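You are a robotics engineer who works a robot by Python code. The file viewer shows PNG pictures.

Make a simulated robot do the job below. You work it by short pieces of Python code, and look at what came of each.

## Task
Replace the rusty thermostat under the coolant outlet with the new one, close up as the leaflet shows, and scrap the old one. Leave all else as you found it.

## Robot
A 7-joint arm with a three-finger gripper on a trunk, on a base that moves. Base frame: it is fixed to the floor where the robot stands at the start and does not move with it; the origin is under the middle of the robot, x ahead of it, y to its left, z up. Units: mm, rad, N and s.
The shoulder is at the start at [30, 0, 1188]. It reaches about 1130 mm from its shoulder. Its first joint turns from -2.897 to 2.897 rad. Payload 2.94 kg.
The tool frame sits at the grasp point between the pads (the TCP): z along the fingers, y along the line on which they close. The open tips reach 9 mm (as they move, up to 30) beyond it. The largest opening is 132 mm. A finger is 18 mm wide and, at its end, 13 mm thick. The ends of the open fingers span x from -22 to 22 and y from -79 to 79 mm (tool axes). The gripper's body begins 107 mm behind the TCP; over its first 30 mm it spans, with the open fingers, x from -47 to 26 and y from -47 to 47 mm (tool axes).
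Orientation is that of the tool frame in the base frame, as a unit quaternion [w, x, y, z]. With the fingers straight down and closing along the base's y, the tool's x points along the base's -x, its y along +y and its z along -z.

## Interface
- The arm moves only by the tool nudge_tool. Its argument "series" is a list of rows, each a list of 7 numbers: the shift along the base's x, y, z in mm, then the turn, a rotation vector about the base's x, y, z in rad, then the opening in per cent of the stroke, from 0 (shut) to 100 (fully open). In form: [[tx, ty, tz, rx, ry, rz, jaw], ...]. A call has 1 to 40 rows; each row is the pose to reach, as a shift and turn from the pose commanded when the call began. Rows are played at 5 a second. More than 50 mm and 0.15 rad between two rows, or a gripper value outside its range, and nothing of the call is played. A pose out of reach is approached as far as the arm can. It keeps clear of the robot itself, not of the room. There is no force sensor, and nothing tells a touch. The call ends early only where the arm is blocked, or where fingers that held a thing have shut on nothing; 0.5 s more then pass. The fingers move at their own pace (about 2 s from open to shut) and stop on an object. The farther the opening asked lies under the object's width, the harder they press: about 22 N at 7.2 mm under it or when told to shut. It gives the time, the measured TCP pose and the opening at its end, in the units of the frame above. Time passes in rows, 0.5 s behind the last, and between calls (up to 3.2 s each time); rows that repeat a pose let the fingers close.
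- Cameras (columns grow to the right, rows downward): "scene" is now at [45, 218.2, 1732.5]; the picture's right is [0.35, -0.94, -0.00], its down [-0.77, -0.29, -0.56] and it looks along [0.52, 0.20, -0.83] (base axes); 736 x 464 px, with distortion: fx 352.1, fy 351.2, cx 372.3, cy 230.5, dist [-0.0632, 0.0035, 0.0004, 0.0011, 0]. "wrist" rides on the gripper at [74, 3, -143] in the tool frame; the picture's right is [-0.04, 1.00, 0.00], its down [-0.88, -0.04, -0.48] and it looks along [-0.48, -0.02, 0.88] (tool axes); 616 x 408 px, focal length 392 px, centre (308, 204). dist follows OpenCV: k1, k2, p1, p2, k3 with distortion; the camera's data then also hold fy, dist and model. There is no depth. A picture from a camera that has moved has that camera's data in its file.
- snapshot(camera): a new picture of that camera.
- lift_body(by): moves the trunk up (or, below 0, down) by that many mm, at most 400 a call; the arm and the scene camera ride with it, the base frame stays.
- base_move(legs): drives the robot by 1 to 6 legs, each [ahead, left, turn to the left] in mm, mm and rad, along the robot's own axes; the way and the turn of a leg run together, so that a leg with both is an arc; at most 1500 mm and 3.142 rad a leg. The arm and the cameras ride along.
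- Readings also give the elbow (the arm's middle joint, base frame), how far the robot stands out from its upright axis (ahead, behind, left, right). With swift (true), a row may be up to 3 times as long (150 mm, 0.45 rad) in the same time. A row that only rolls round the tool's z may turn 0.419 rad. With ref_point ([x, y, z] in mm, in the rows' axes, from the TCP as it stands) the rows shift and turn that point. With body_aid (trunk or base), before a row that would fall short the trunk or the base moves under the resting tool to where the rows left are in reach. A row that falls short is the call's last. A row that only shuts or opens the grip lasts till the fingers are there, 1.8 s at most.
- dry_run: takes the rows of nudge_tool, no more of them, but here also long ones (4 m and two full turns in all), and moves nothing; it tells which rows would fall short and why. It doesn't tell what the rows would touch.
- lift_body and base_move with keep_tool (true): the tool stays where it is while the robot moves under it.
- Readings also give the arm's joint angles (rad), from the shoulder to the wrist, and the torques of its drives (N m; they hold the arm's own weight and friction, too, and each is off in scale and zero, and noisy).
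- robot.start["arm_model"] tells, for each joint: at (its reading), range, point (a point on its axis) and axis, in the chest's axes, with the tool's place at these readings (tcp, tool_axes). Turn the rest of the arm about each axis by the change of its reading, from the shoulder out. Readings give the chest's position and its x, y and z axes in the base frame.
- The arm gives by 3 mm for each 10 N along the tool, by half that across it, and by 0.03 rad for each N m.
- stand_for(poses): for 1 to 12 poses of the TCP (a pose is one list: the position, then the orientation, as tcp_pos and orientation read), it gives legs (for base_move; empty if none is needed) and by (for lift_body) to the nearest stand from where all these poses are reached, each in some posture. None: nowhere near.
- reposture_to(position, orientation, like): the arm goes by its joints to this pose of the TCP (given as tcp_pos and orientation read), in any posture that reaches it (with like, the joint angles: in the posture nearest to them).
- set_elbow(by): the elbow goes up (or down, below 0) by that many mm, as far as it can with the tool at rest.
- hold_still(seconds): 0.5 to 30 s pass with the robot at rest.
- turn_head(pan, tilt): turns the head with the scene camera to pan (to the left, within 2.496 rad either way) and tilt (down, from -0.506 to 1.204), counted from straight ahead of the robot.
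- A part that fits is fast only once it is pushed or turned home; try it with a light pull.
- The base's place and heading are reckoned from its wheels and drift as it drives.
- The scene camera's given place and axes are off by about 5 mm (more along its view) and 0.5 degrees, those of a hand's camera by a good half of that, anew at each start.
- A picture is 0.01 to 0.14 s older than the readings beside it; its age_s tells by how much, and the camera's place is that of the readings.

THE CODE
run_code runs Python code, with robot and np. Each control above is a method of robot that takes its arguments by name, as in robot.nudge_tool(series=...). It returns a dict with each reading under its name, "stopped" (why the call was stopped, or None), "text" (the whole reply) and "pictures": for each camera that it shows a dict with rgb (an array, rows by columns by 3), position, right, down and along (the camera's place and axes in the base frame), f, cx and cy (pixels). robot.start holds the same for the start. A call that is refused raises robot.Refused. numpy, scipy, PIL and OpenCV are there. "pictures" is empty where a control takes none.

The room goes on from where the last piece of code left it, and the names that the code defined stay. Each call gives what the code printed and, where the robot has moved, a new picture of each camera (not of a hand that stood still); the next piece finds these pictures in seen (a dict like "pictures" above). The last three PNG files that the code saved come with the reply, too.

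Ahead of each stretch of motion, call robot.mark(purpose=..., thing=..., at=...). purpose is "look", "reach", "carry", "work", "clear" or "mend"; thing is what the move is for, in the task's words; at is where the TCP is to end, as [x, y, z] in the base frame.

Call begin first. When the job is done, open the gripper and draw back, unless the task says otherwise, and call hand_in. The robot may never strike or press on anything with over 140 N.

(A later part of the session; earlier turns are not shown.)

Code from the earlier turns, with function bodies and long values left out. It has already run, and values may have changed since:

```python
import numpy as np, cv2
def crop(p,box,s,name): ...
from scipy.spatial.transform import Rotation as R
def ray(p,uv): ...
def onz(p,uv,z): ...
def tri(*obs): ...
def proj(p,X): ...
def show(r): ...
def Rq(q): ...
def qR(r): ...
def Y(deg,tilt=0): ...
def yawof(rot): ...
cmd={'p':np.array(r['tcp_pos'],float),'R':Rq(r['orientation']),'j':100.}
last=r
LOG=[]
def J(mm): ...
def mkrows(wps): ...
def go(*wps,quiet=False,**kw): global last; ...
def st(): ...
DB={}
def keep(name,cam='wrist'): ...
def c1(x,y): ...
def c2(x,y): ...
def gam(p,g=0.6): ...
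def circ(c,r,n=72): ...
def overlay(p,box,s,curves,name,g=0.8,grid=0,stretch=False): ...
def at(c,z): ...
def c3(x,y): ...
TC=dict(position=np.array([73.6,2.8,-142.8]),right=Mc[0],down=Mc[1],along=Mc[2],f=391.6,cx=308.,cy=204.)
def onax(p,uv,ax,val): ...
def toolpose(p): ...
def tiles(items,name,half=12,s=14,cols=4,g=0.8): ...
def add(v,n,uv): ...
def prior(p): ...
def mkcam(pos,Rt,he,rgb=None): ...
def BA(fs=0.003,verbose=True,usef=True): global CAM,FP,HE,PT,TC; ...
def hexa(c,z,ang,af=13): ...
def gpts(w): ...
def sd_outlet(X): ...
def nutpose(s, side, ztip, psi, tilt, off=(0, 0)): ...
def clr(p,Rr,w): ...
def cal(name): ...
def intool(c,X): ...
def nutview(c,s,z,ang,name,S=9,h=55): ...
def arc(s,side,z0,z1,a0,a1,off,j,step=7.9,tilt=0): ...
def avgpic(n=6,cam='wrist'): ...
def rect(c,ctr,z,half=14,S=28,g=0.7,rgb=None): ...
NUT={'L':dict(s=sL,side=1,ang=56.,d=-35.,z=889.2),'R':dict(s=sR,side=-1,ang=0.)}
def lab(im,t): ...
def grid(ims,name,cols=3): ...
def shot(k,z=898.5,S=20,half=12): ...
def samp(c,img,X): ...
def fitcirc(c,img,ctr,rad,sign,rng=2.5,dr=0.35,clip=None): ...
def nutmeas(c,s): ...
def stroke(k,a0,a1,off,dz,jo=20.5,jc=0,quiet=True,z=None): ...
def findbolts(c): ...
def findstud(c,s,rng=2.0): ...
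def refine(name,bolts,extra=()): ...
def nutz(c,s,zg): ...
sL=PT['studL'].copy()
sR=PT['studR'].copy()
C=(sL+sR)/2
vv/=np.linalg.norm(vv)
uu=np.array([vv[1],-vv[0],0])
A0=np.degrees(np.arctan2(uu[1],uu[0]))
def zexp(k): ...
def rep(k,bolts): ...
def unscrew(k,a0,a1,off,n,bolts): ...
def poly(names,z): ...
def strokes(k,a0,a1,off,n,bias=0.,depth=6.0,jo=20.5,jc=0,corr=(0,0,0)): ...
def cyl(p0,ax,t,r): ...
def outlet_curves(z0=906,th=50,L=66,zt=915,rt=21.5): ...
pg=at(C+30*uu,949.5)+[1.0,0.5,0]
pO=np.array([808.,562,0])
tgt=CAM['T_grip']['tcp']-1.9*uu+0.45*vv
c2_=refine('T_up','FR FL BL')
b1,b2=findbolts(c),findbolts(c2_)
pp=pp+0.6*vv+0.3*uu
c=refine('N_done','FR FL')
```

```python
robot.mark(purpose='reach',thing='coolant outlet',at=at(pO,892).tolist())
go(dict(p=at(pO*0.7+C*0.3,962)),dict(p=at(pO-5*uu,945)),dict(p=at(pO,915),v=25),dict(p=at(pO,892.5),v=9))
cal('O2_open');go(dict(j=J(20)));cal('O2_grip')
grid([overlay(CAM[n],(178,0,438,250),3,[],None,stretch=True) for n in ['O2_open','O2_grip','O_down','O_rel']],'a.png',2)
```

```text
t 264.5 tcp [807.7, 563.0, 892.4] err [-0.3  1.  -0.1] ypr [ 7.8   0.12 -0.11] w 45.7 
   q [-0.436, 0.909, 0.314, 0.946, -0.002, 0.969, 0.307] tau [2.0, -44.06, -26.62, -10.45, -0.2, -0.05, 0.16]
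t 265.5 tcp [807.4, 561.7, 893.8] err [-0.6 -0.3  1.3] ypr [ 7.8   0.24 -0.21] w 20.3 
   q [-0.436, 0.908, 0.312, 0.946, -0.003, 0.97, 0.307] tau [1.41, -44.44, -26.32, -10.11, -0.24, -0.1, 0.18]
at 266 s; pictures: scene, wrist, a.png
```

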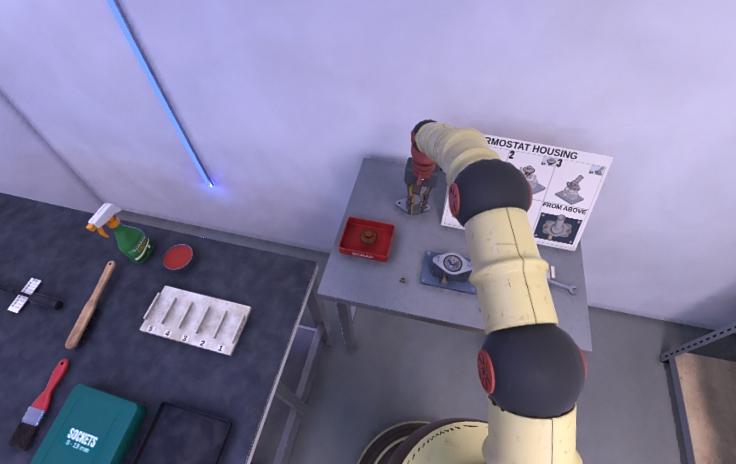

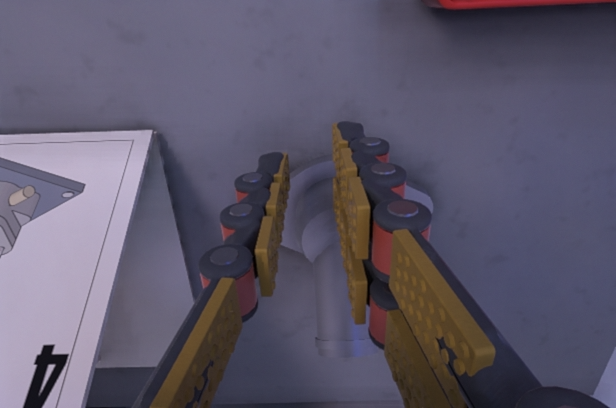

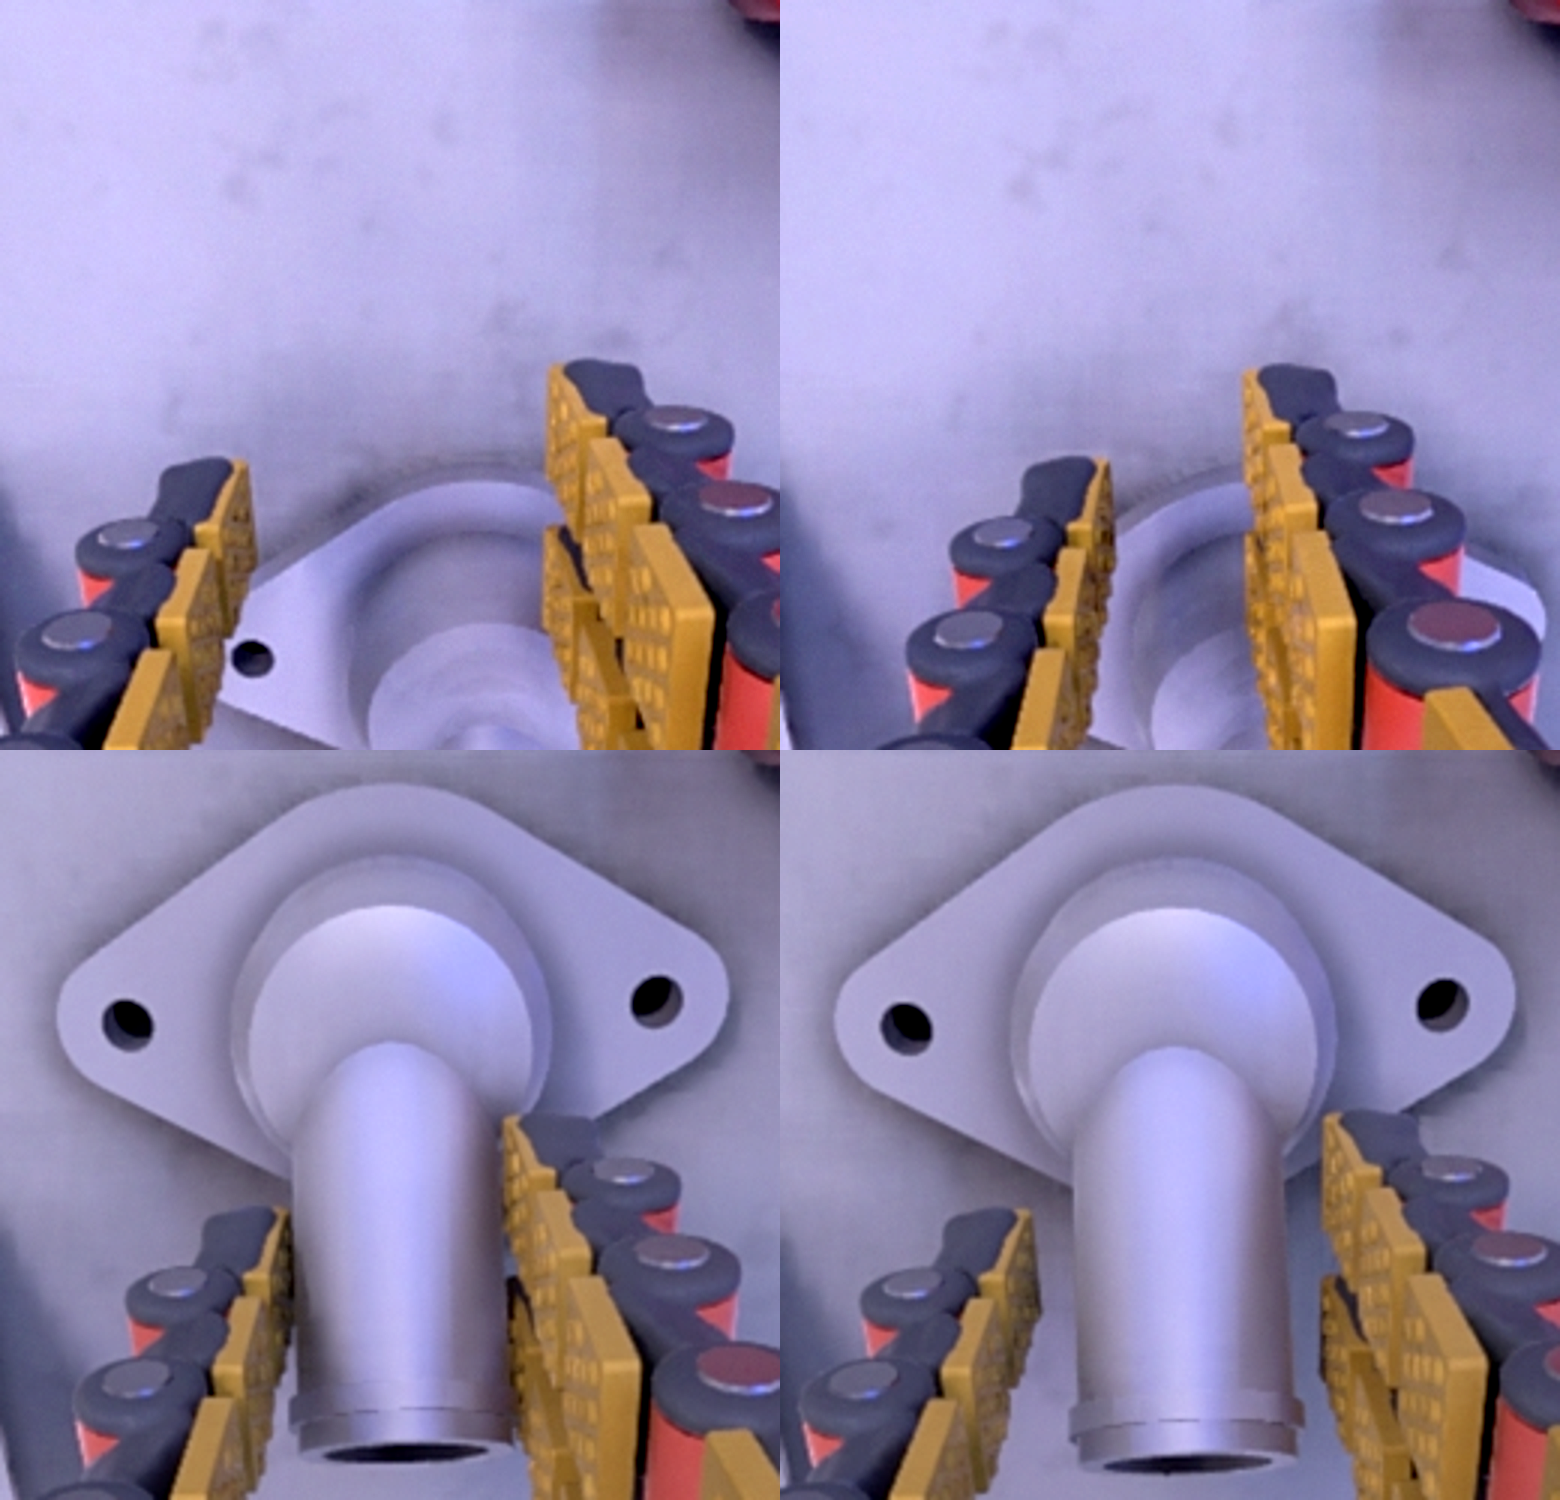

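```python
from scipy.spatial import ConvexHull
def outlet_model():
    pts=np.vstack([circ([0,0,0],35.5),circ([0,45,0],12),circ([0,-45,0],12)]);h=ConvexHull(pts[:,:2]);hull=pts[list(h.vertices)+[h.vertices[0]]]
    ax=np.array([np.sin(np.radians(50)),0,np.cos(np.radians(50))]);a=np.linspace(0,2*np.pi,73);e1=np.cross(ax,[0,1,0])
    ring=lambda t,r: np.array([0,0,20.5])+ax*t+r*(np.outer(np.cos(a),[0,1,0])+np.outer(np.sin(a),e1))
    return [hull,circ([0,45,0],4.4),circ([0,-45,0],4.4),circ([0,0,30.5],21.5),ring(64.7,16),ring(59.5,17)]
OM=outlet_model()
def place(pos,rot): return [rot.apply(m)+pos for m in OM]
Rz=lambda d:R.from_euler('z',d,degrees=True)
c=CAM['O2_open'];zf=826.7
hR=onz(c,(178+252/3-.5,658/3-.5),zf);print(hR)
tip=onz(CAM['O2_grip'],(316,343),zf+20.5+57*0.643);print(tip)
o=hR+45*vv
i1=overlay(c,(230,130,450,380),3,place(o,Rz(A0)),None,stretch=True);i2=overlay(CAM['O2_grip'],(230,130,450,380),3,place(o,Rz(A0)),None,stretch=True)
grid([i1,i2],'a.png',2)
s=keep('sM','scene');crop(s,(325,120,625,330),4,'b.png')
print(o,[ (l[1]['time'],l[1]['chest position']) for l in LOG[-4:]])
print(onz(CAM['O_pre'],(300,381),818),onz(CAM['O_pre'],(580,372),818))
```

```text
[858.52 536.76 826.7 ]
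[898.58 572.57 883.85]
[852.4  581.34 826.7 ] [(259.2, [84.1, 233.4, 1189.3]), (261.5, [84.5, 233.9, 1189.2]), (264.5, [86.8, 235.7, 1188.9]), (265.5, [86.8, 235.7, 1188.9])]
[1045.85  573.83  818.  ] [1009.33  822.52  818.  ]
at 266 s; pictures: a.png, b.png
```

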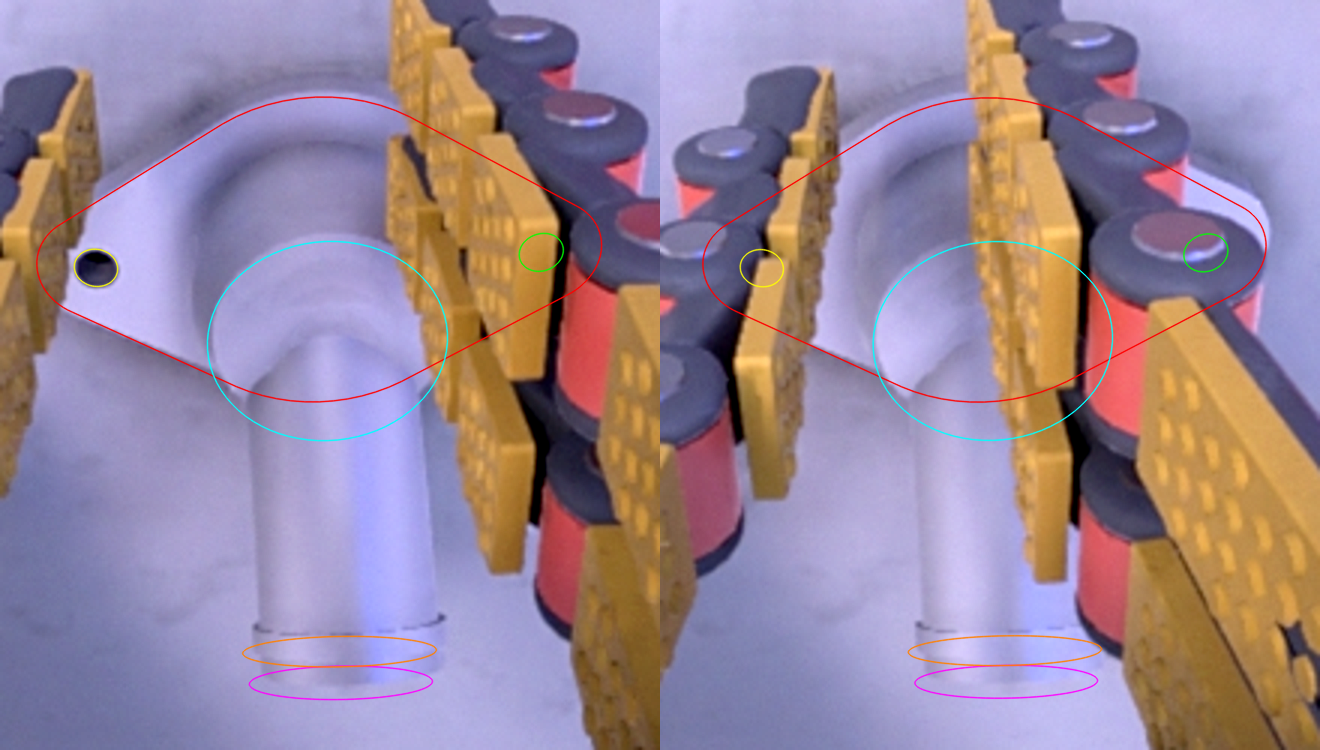

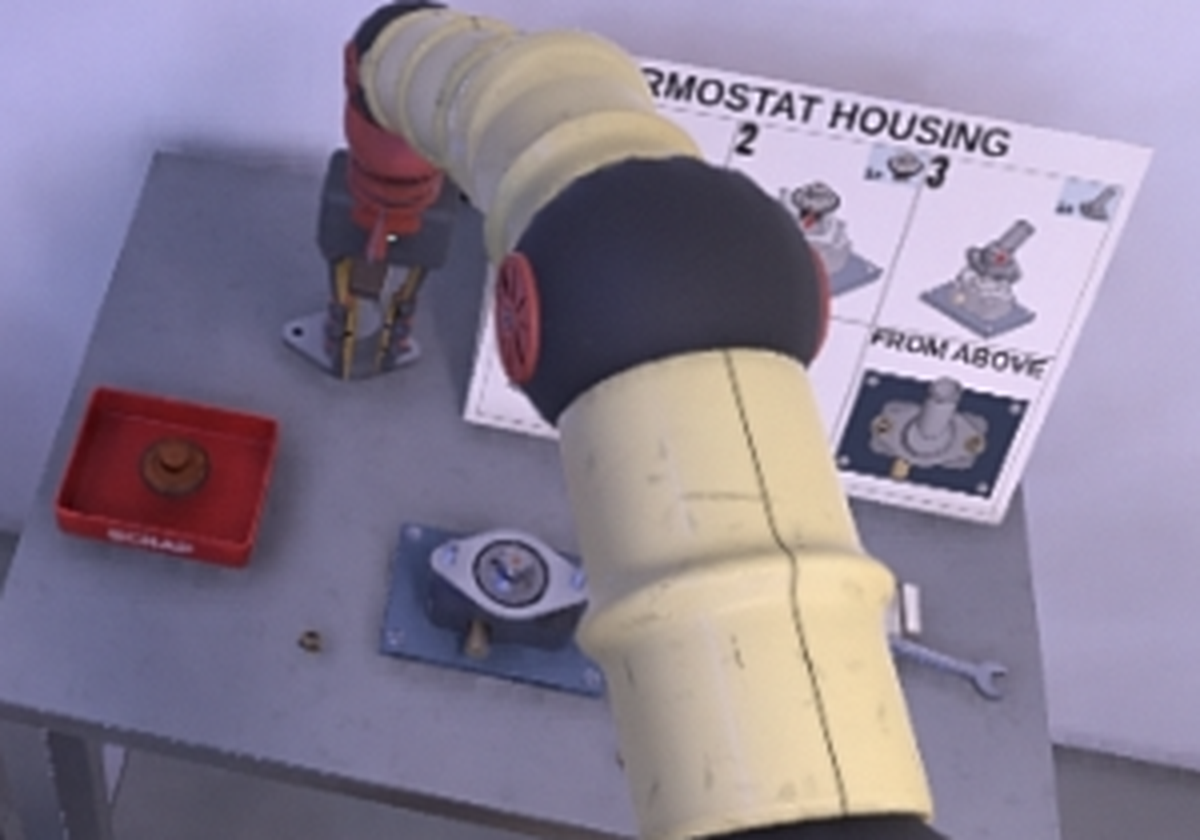

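```python
def dens(m,step=1.5):
    d=np.r_[0,np.cumsum(np.linalg.norm(np.diff(m,axis=0),axis=1))];t=np.arange(0,d[-1],step)
    return np.stack([np.interp(t,d,m[:,i]) for i in range(3)],1)
yw=A0+3.3;o=hR+Rz(yw).apply([0,45,0])+[-0.3,0,0]
i1=overlay(CAM['O2_open'],(230,130,450,380),3,place(o,Rz(yw)),None,stretch=True);i2=overlay(CAM['O2_grip'],(230,130,450,380),3,place(o,Rz(yw)),None,stretch=True)
grid([i1,i2],'a.png',2)
pg2=at(o+Rz(yw).apply([30,0,0]),892);print(o,pg2)
W=[dict(p=[812,568,935],j=J(50)),dict(p=at(pg2,945)-[25,5,0],R=Y(yw)),dict(p=at(pg2,935)),dict(p=pg2,v=15)]
rows,_=mkrows(W);print(robot.dry_run(series=rows)['text'])
```

```text
[849.54 580.91 826.7 ] [878.98 586.7  892.  ]
every row is in reach
at 266 s; pictures: scene, wrist, a.png
```

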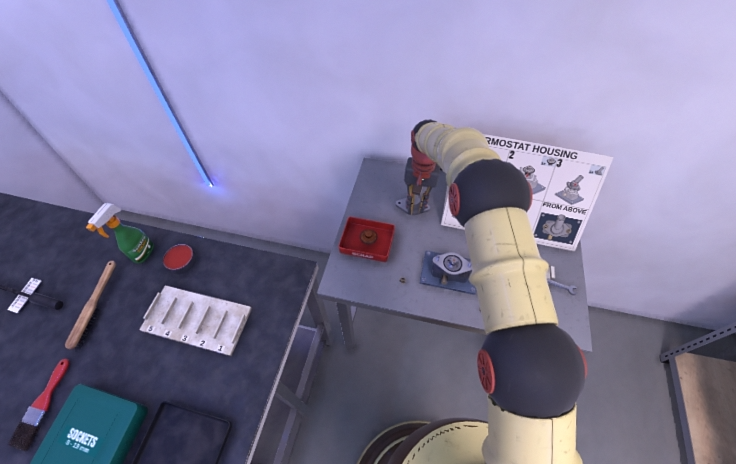

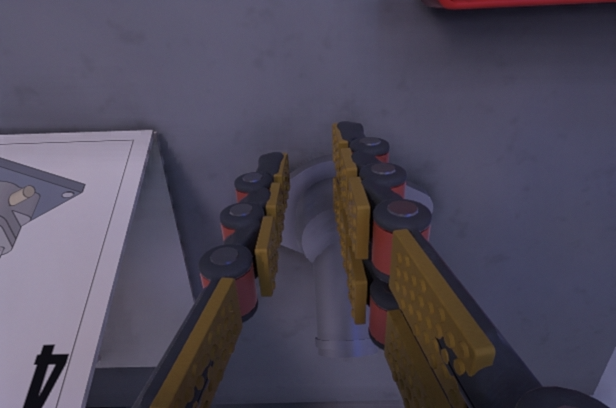

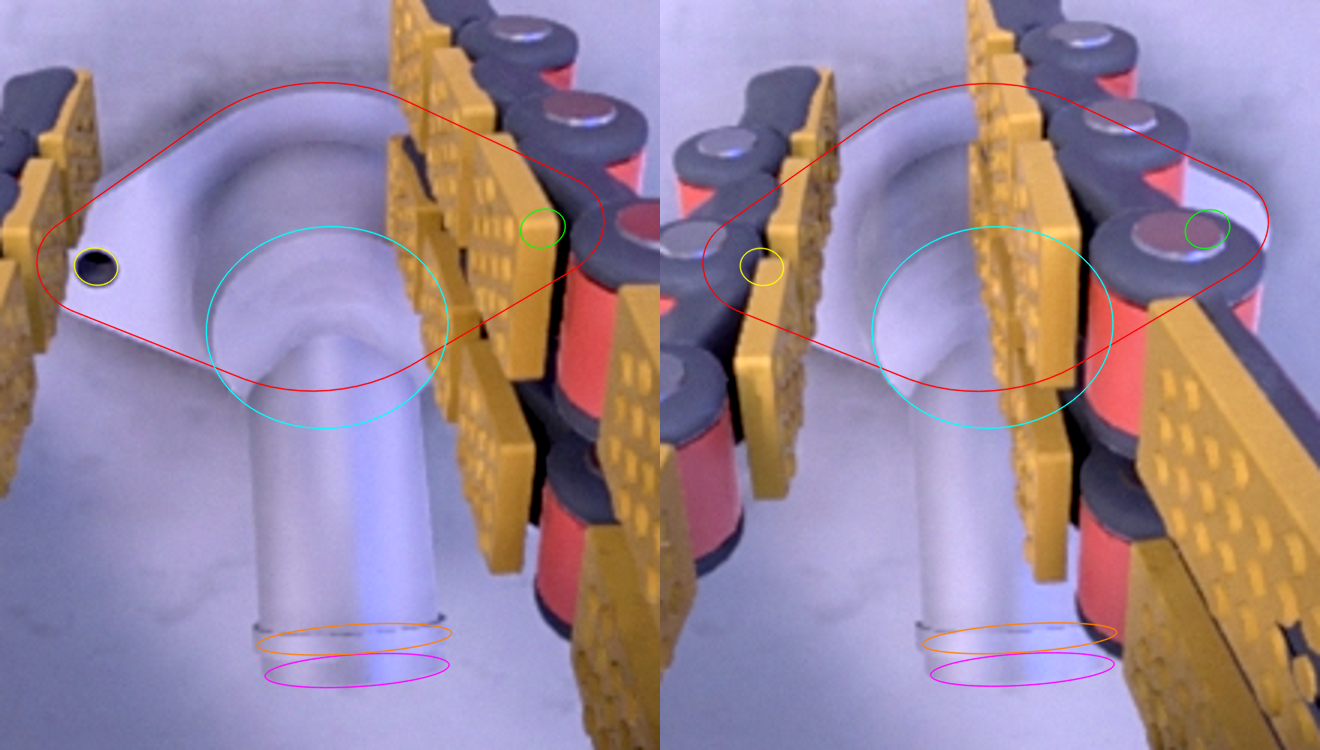

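```python
yw=A0+2.6;o=hR+Rz(yw).apply([0,45,0]);u2=Rz(yw).apply([1,0,0]);pg2=at(o+30*u2,892)
robot.mark(purpose='mend',thing='coolant outlet',at=pg2.tolist())
go(dict(p=at(pg2-68*u2,903),R=Y(yw),j=J(54),n=4),dict(p=at(pg2-4*u2,899),v=16))
c=cal('O3_open');overlay(c,(178,0,438,270),4,place(o,Rz(yw)),'a.png',stretch=True);
```

```text
t 267.8 tcp [876.2, 584.5, 898.2] err [ 0.24 -1.22 -0.8 ] ypr [10.33  0.09  0.24] w 54.1 
   q [-0.424, 1.199, 0.127, 0.616, 0.005, 1.194, 0.25] tau [1.65, -48.3, -27.63, -11.35, -0.33, -0.02, 0.27]
at 268 s; pictures: scene, wrist, a.png
```

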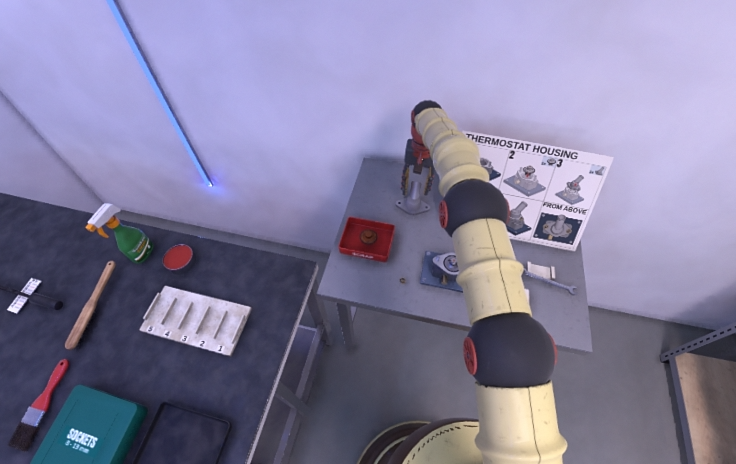

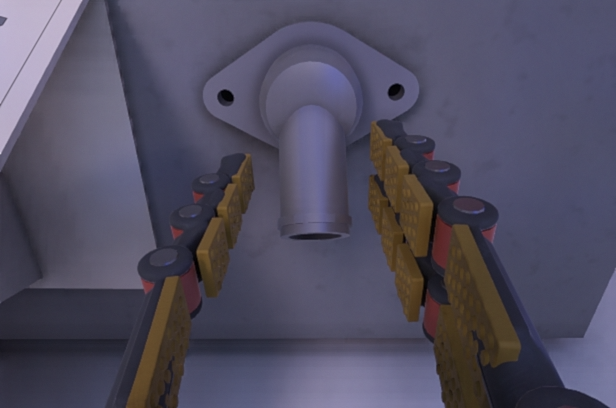

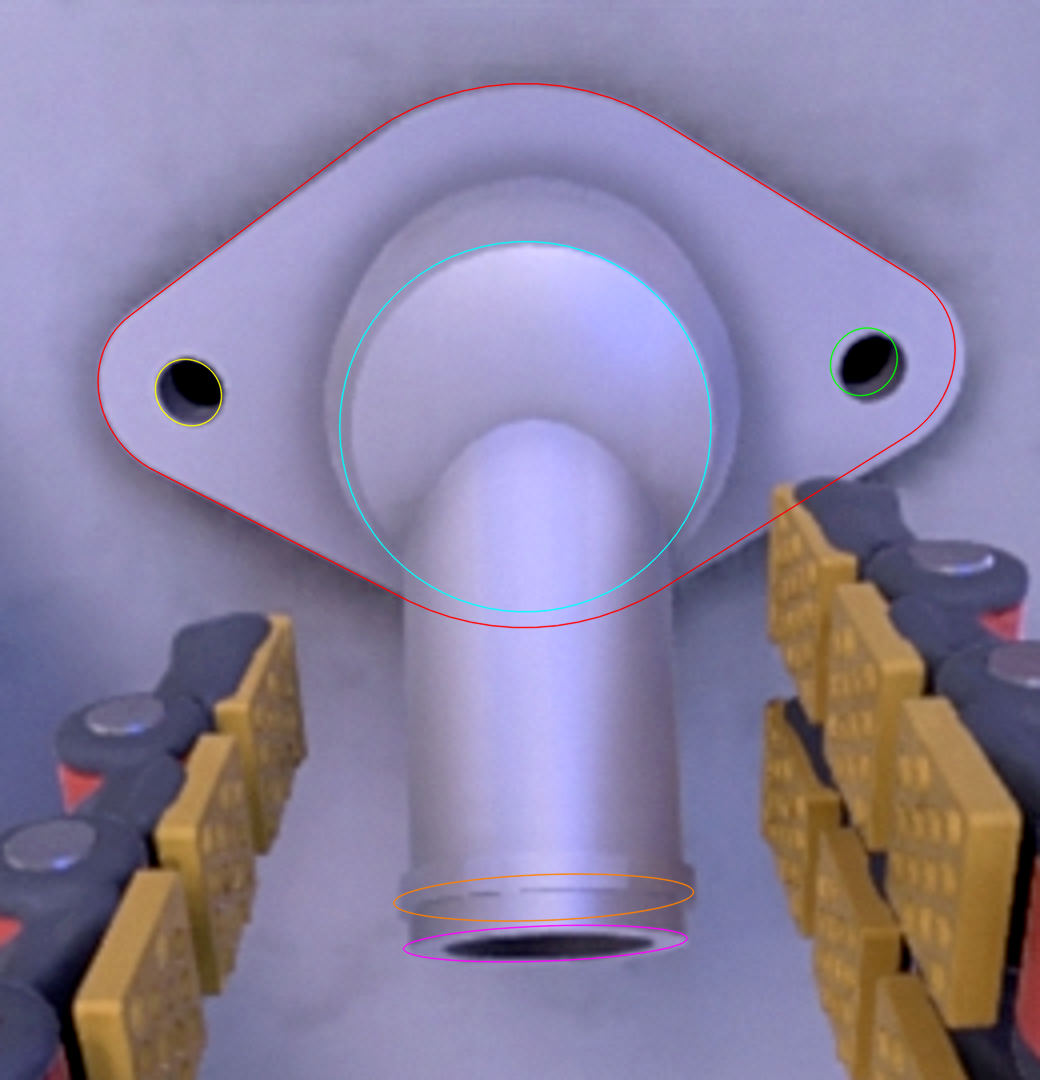

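```python
pg2=at(pg2+1.0*vv,894)
go(dict(p=pg2,R=Y(yw-0.4),j=J(46)),dict(j=J(20)))
cal('O3_grip')
if 31<last['gripper_width']<35:
    robot.mark(purpose='carry',thing='coolant outlet',at=pg.tolist())
    go(dict(p=pg2+[-3,-1,12],v=7),dict(p=pg2+[-40,-8,55],v=30))
cal('O3_up')
grid([overlay(CAM[n],(178,0,438,250),3,[],None,stretch=True) for n in ['O3_grip','O3_up','O_pre','O_grip']],'a.png',2)
```

```text
t 268.8 tcp [879.6, 586.2, 894.4] err [-0.15 -1.23  0.4 ] ypr [9.76 0.22 0.13] w 32.7 
   q [-0.426, 1.239, 0.105, 0.578, 0.002, 1.215, 0.258] tau [1.06, -47.77, -27.28, -10.93, -0.06, -0.15, 0.2]
t 270.7 tcp [839.7, 579.2, 951.3] err [-0.05 -0.23  2.3 ] ypr [9.76 0.1  0.12] w 32.7 
   q [-0.436, 0.972, 0.213, 0.817, 0.003, 1.133, 0.271] tau [1.22, -46.7, -27.69, -11.64, -0.2, -0.03, 0.21]
at 271 s; pictures: scene, wrist, a.png
```

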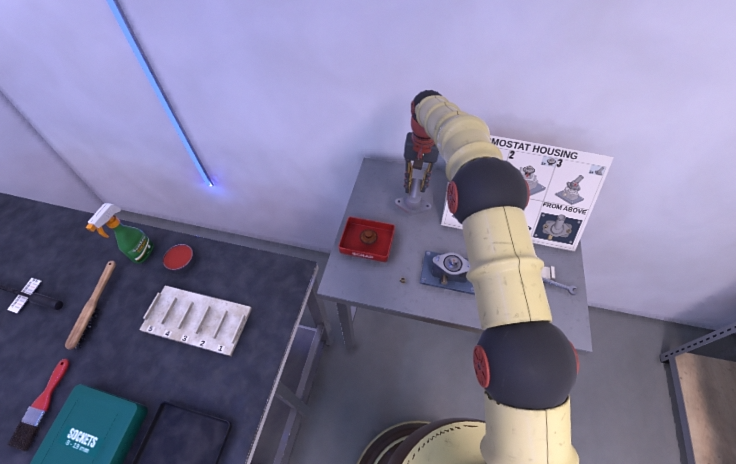

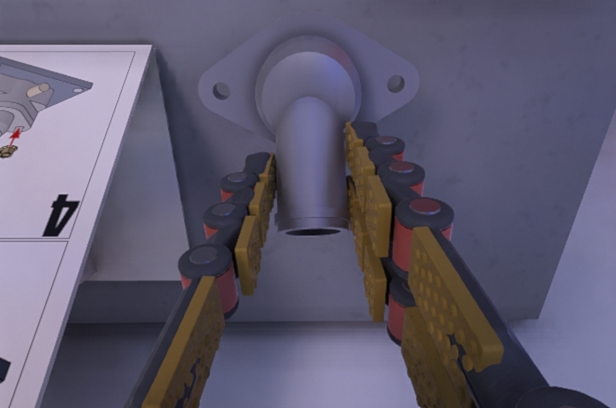

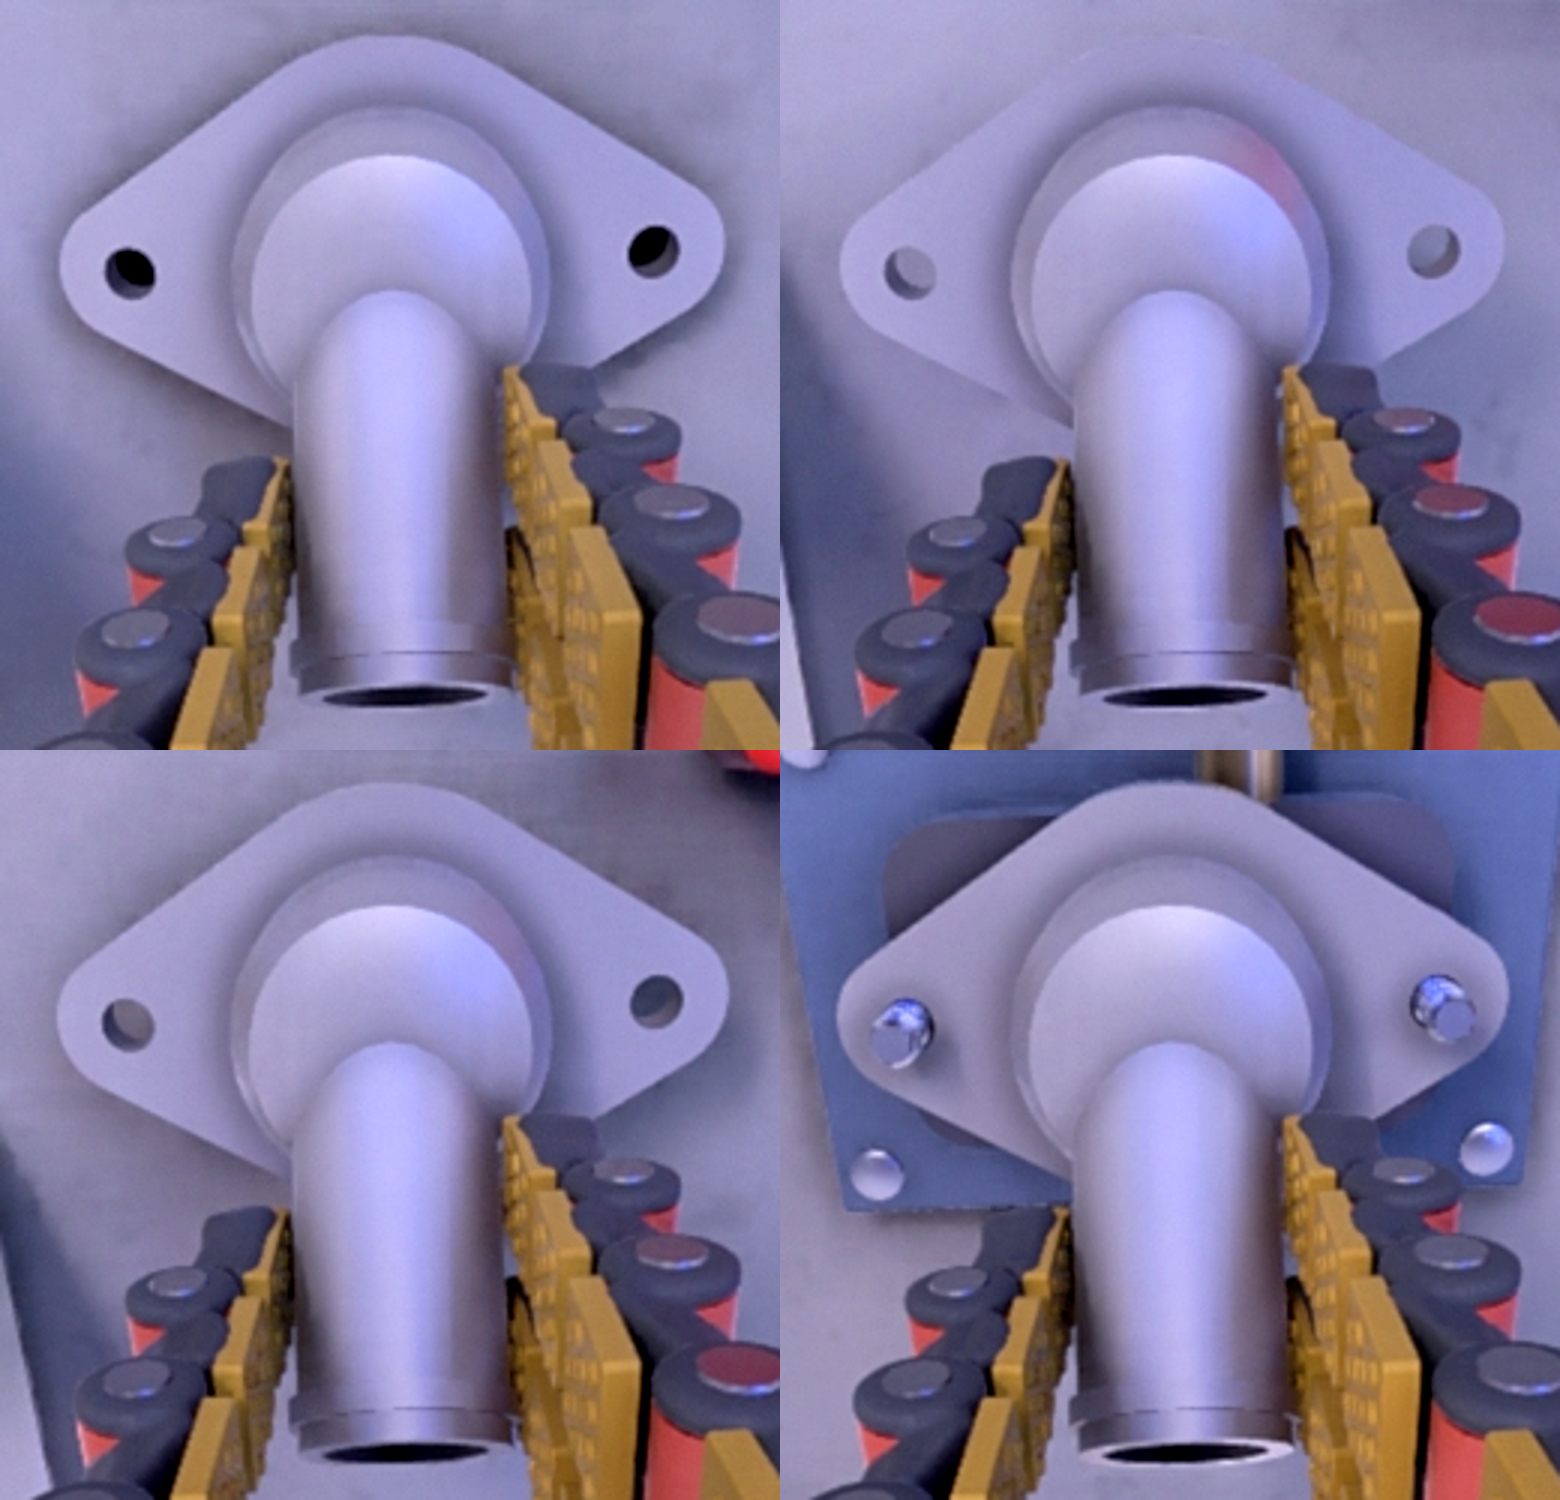

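```python
def holes_tool(uvR,uvL):
    z=65.
    for i in range(5):
        a,b=onax(TC,uvR,2,z),onax(TC,uvL,2,z);z=(z-TC['position'][2])*np.linalg.norm(sL-sR)/np.linalg.norm(a-b)+TC['position'][2]
    return a,b
def findholes(name,uvR,uvL):
    c=dict(TC,rgb=DB[name]['rgb']);a,b=holes_tool(uvR,uvL);g=np.asarray(c['rgb'],float).mean(2)
    out=[proj(c,fitcirc(c,g,h,4.4,-1,rng=1)[0]) for h in (a,b)]
    return holes_tool(*out)
f3=lambda x,y:(178+x/3-.5,y/3-.5)
H0=findholes('O_down',f3(128,274.5),f3(657,251.5));H1=findholes('O3_grip',f3(130,274),f3(653.5,251.5));print(H0,H1)
c0=refine('O_grip','BR BL');print(c0['cost'],c0['tcp'],intool(c0,at(sR,884.5)),intool(c0,at(sL,884.5)))
dH=(H1[0]+H1[1]-H0[0]-H0[1])/2;print(dH)
pg3=pg-Y(A0).apply(dH);print(pg3)
go(dict(p=[760,510,995],R=Y(A0)),dict(p=pg3+[6,10,42],v=35),dict(p=pg3+[0,0,36]),dict(p=pg3+[0,0,27],v=5))
c=cal('O_al');c=refine('O_al','BR BL');print(c['cost'],c['tcp'])
for h,s_ in zip(H1,(sR,sL)): d=c['tcp']+c['R'].apply(h)-s_;print(d@uu,d@vv,d[2])
overlay(c,(178,0,438,160),5,[circ(sL,3),circ(sR,3),circ(at(PT['boltBR'],828.3),5.9),circ(at(PT['boltBL'],828.3),5.9)],'a.png',stretch=True);
```

```text
(array([ 30.29, -45.07,  64.11]), array([30.29, 45.14, 64.11])) (array([ 30.09, -45.13,  66.23]), array([29.89, 45.08, 66.23]))
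1.3230866810940904 [682.54 411.46 950.26] [ 30.19 -45.2   65.94] [30.28 45.02 65.7 ]
[-0.3  -0.06  2.12]
[682.91 411.69 951.62]
t 273.8 tcp [682.6, 410.0, 977.8] err [-0.31 -1.69 -0.82] ypr [8.02 0.11 0.12] w 32.7 
   q [-0.295, 0.354, 0.504, 1.503, 0.003, 0.773, 0.159] tau [1.41, -34.51, -24.04, -9.4, -0.19, -0.12, 0.19]
0.27418744631289105 [682.44 410.4  977.58]
0.2375213879368213 -0.8041083931885036 11.251057097942066
0.1358101250781862 -0.8043117860322899 11.443066299120801
at 274 s; pictures: scene, wrist, a.png
```

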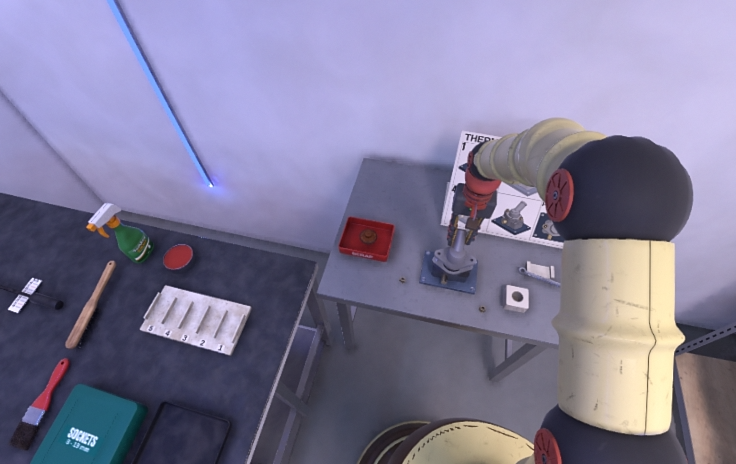

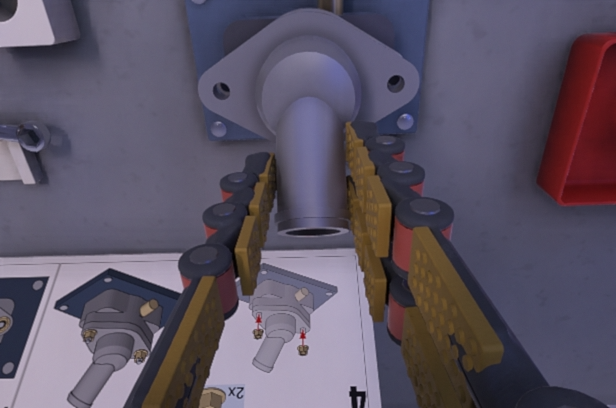

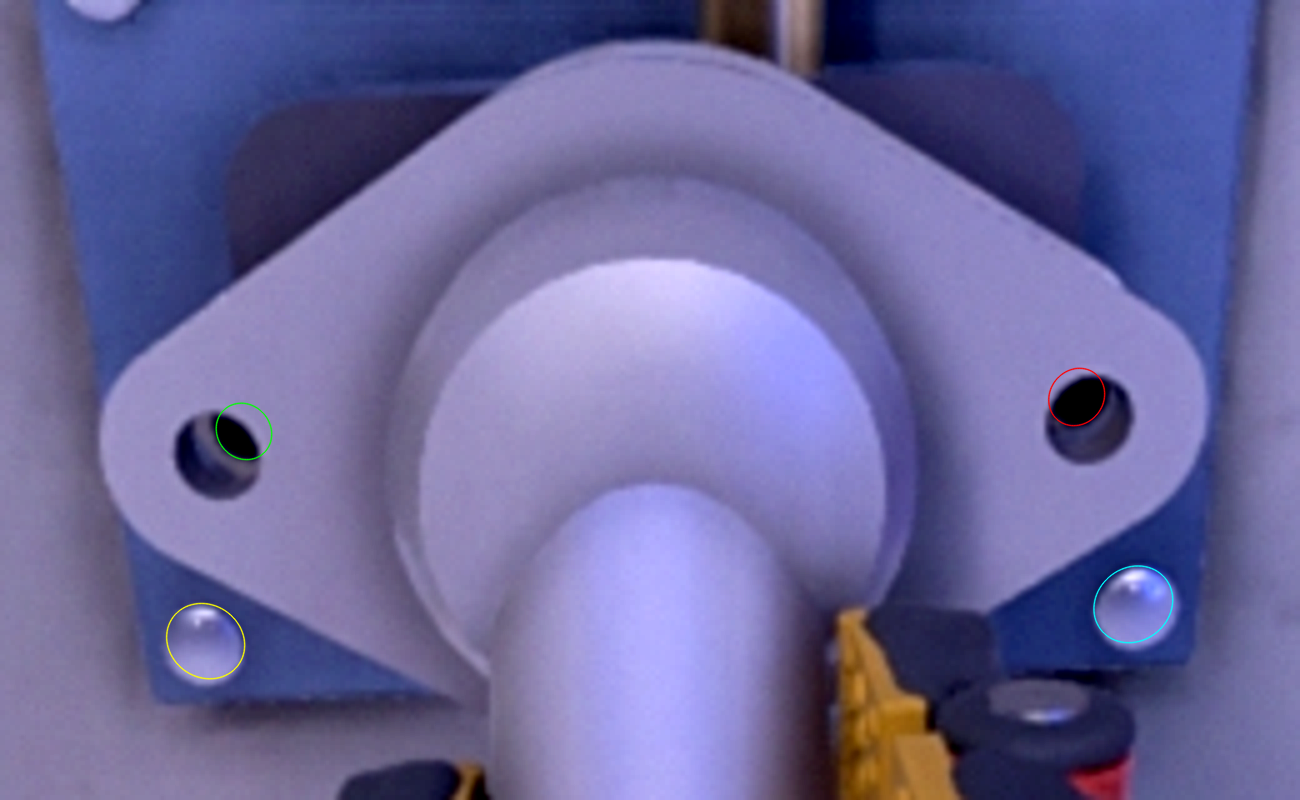

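```python
pg3=pg3+0.8*vv-0.2*uu
r=go(dict(p=pg3+[0,0,26]),dict(p=pg3+[0,0,19],v=2.4))
cal('O_in1')
if r['tcp_pos'][2]-cmd['p'][2]<2.2 and r['joint torques'][1]<-31:
    r=go(dict(p=pg3+[0,0,4],v=5),dict(p=pg3+[0,0,-2.5],v=3))
c=cal('O_in2');c=refine('O_in2','BR BL');print(c['cost'],c['tcp'])
for h,s_ in zip(H1,(sR,sL)): d=c['tcp']+c['R'].apply(h)-s_;print(d@uu,d@vv,d[2])
grid([overlay(CAM[n],(178,0,438,160),3,[],None,stretch=True) for n in ['O_in1','O_in2','O_up6','O_grip']],'a.png',2)
```

```text
t 274.8 tcp [683.4, 411.3, 969.0] err [ 0.8  -1.16 -1.62] ypr [8.02 0.11 0.12] w 32.7 
   q [-0.297, 0.365, 0.508, 1.499, 0.003, 0.763, 0.161] tau [2.1, -34.35, -24.38, -10.02, -0.14, -0.09, 0.14]
t 276.2 tcp [682.7, 412.0, 953.1] err [ 0.1  -0.46  3.98] ypr [8.02 0.11 0.12] w 32.7 
   q [-0.297, 0.387, 0.522, 1.494, 0.003, 0.733, 0.159] tau [1.57, -29.4, -20.21, -6.9, -0.39, 0.1, 0.27]
0.7758527870112006 [682.72 411.22 952.56]
0.42702549450327126 0.030751138853845804 -13.72157031782615
0.483699537456131 0.0305615277355042 -13.516006521003646
at 276 s; pictures: scene, wrist, a.png
```

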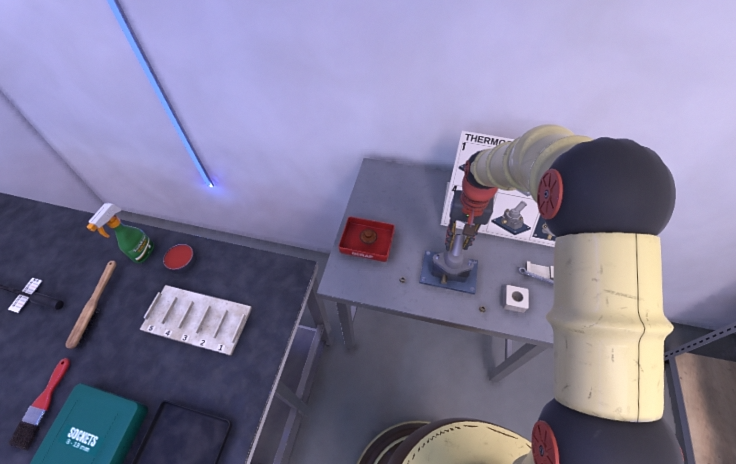

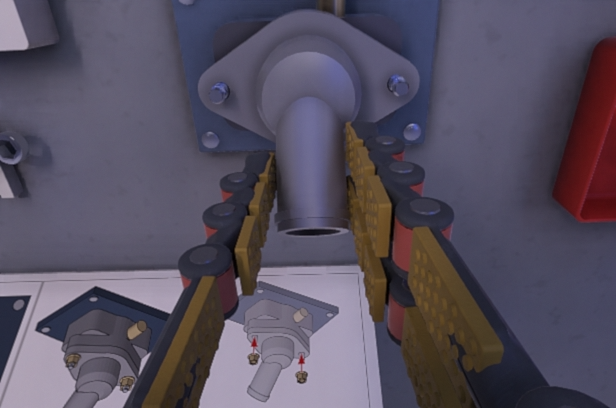

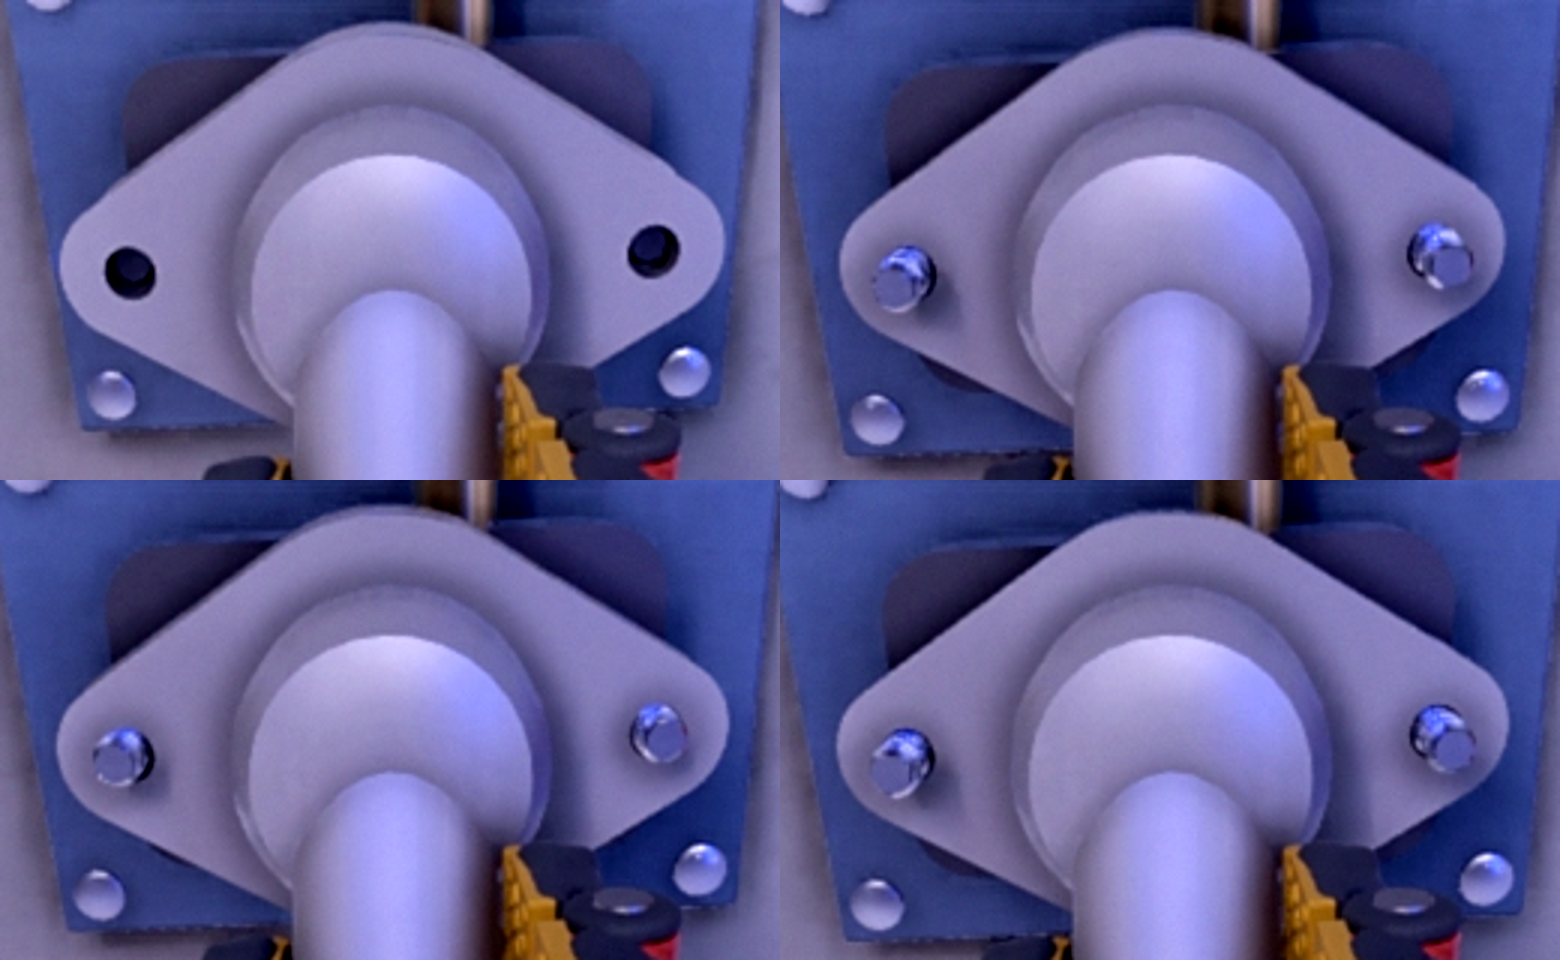

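```python
robot.mark(purpose='clear',thing='coolant outlet',at=(pg3+[-45,0,25]).tolist())
go(dict(p=pg3+[0,0,0.5]),dict(j=J(48)))
c=cal('O_done')
pk=NUT['L']['park'];p,Rr=nutpose(pk,1,822.5,A0-38,0,(-6,0))
robot.mark(purpose='reach',thing='left nut of the coolant outlet',at=p.tolist())
go(dict(p=pg3-12*uu+[0,0,12],v=20),dict(p=pg3-48*uu+[0,0,22],v=25),dict(p=[595,475,945],R=Y(A0-20),j=J(30)),dict(p=p+[1,1,50],R=Rr,j=J(22)),dict(p=p+[1,1.3,22],v=20))
c=cal('pickL');rgb=np.asarray(c['rgb'],float);X,q=fitcirc(c,rgb[...,0],at(pk,828),4.5,-1,rng=3);print(X,q,intool(c,X))
nutview(c,at(X,828),828,A0+52,'a.png',S=7)
grid([rect(refine(n,'BR'),C,886,half=62,S=6) for n in ['O_done','O_open']],'b.png',2)
```

```text
t 277.3 tcp [683.4, 412.3, 952.2] err [ 0.8  -0.16  0.08] ypr [8.02 0.   0.  ] w 47.7 
   q [-0.297, 0.407, 0.482, 1.524, 0.002, 0.724, 0.161] tau [1.48, -33.76, -22.28, -8.35, -0.23, -0.06, 0.17]
t 280.0 tcp [572.8, 528.3, 873.0] err [-1.07 -3.2  -0.8 ] ypr [-30.38  -0.11   0.03] w 21.7 
   q [-0.565, 0.426, 0.564, 1.628, -0.002, 0.52, 1.1] tau [2.68, -31.89, -19.79, -6.94, -0.14, -0.13, 0.2]
[577.97 527.01 828.  ] 6.142902291614071 [-5.36  1.09 45.01]
at 280 s; pictures: scene, wrist, a.png, b.png
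```

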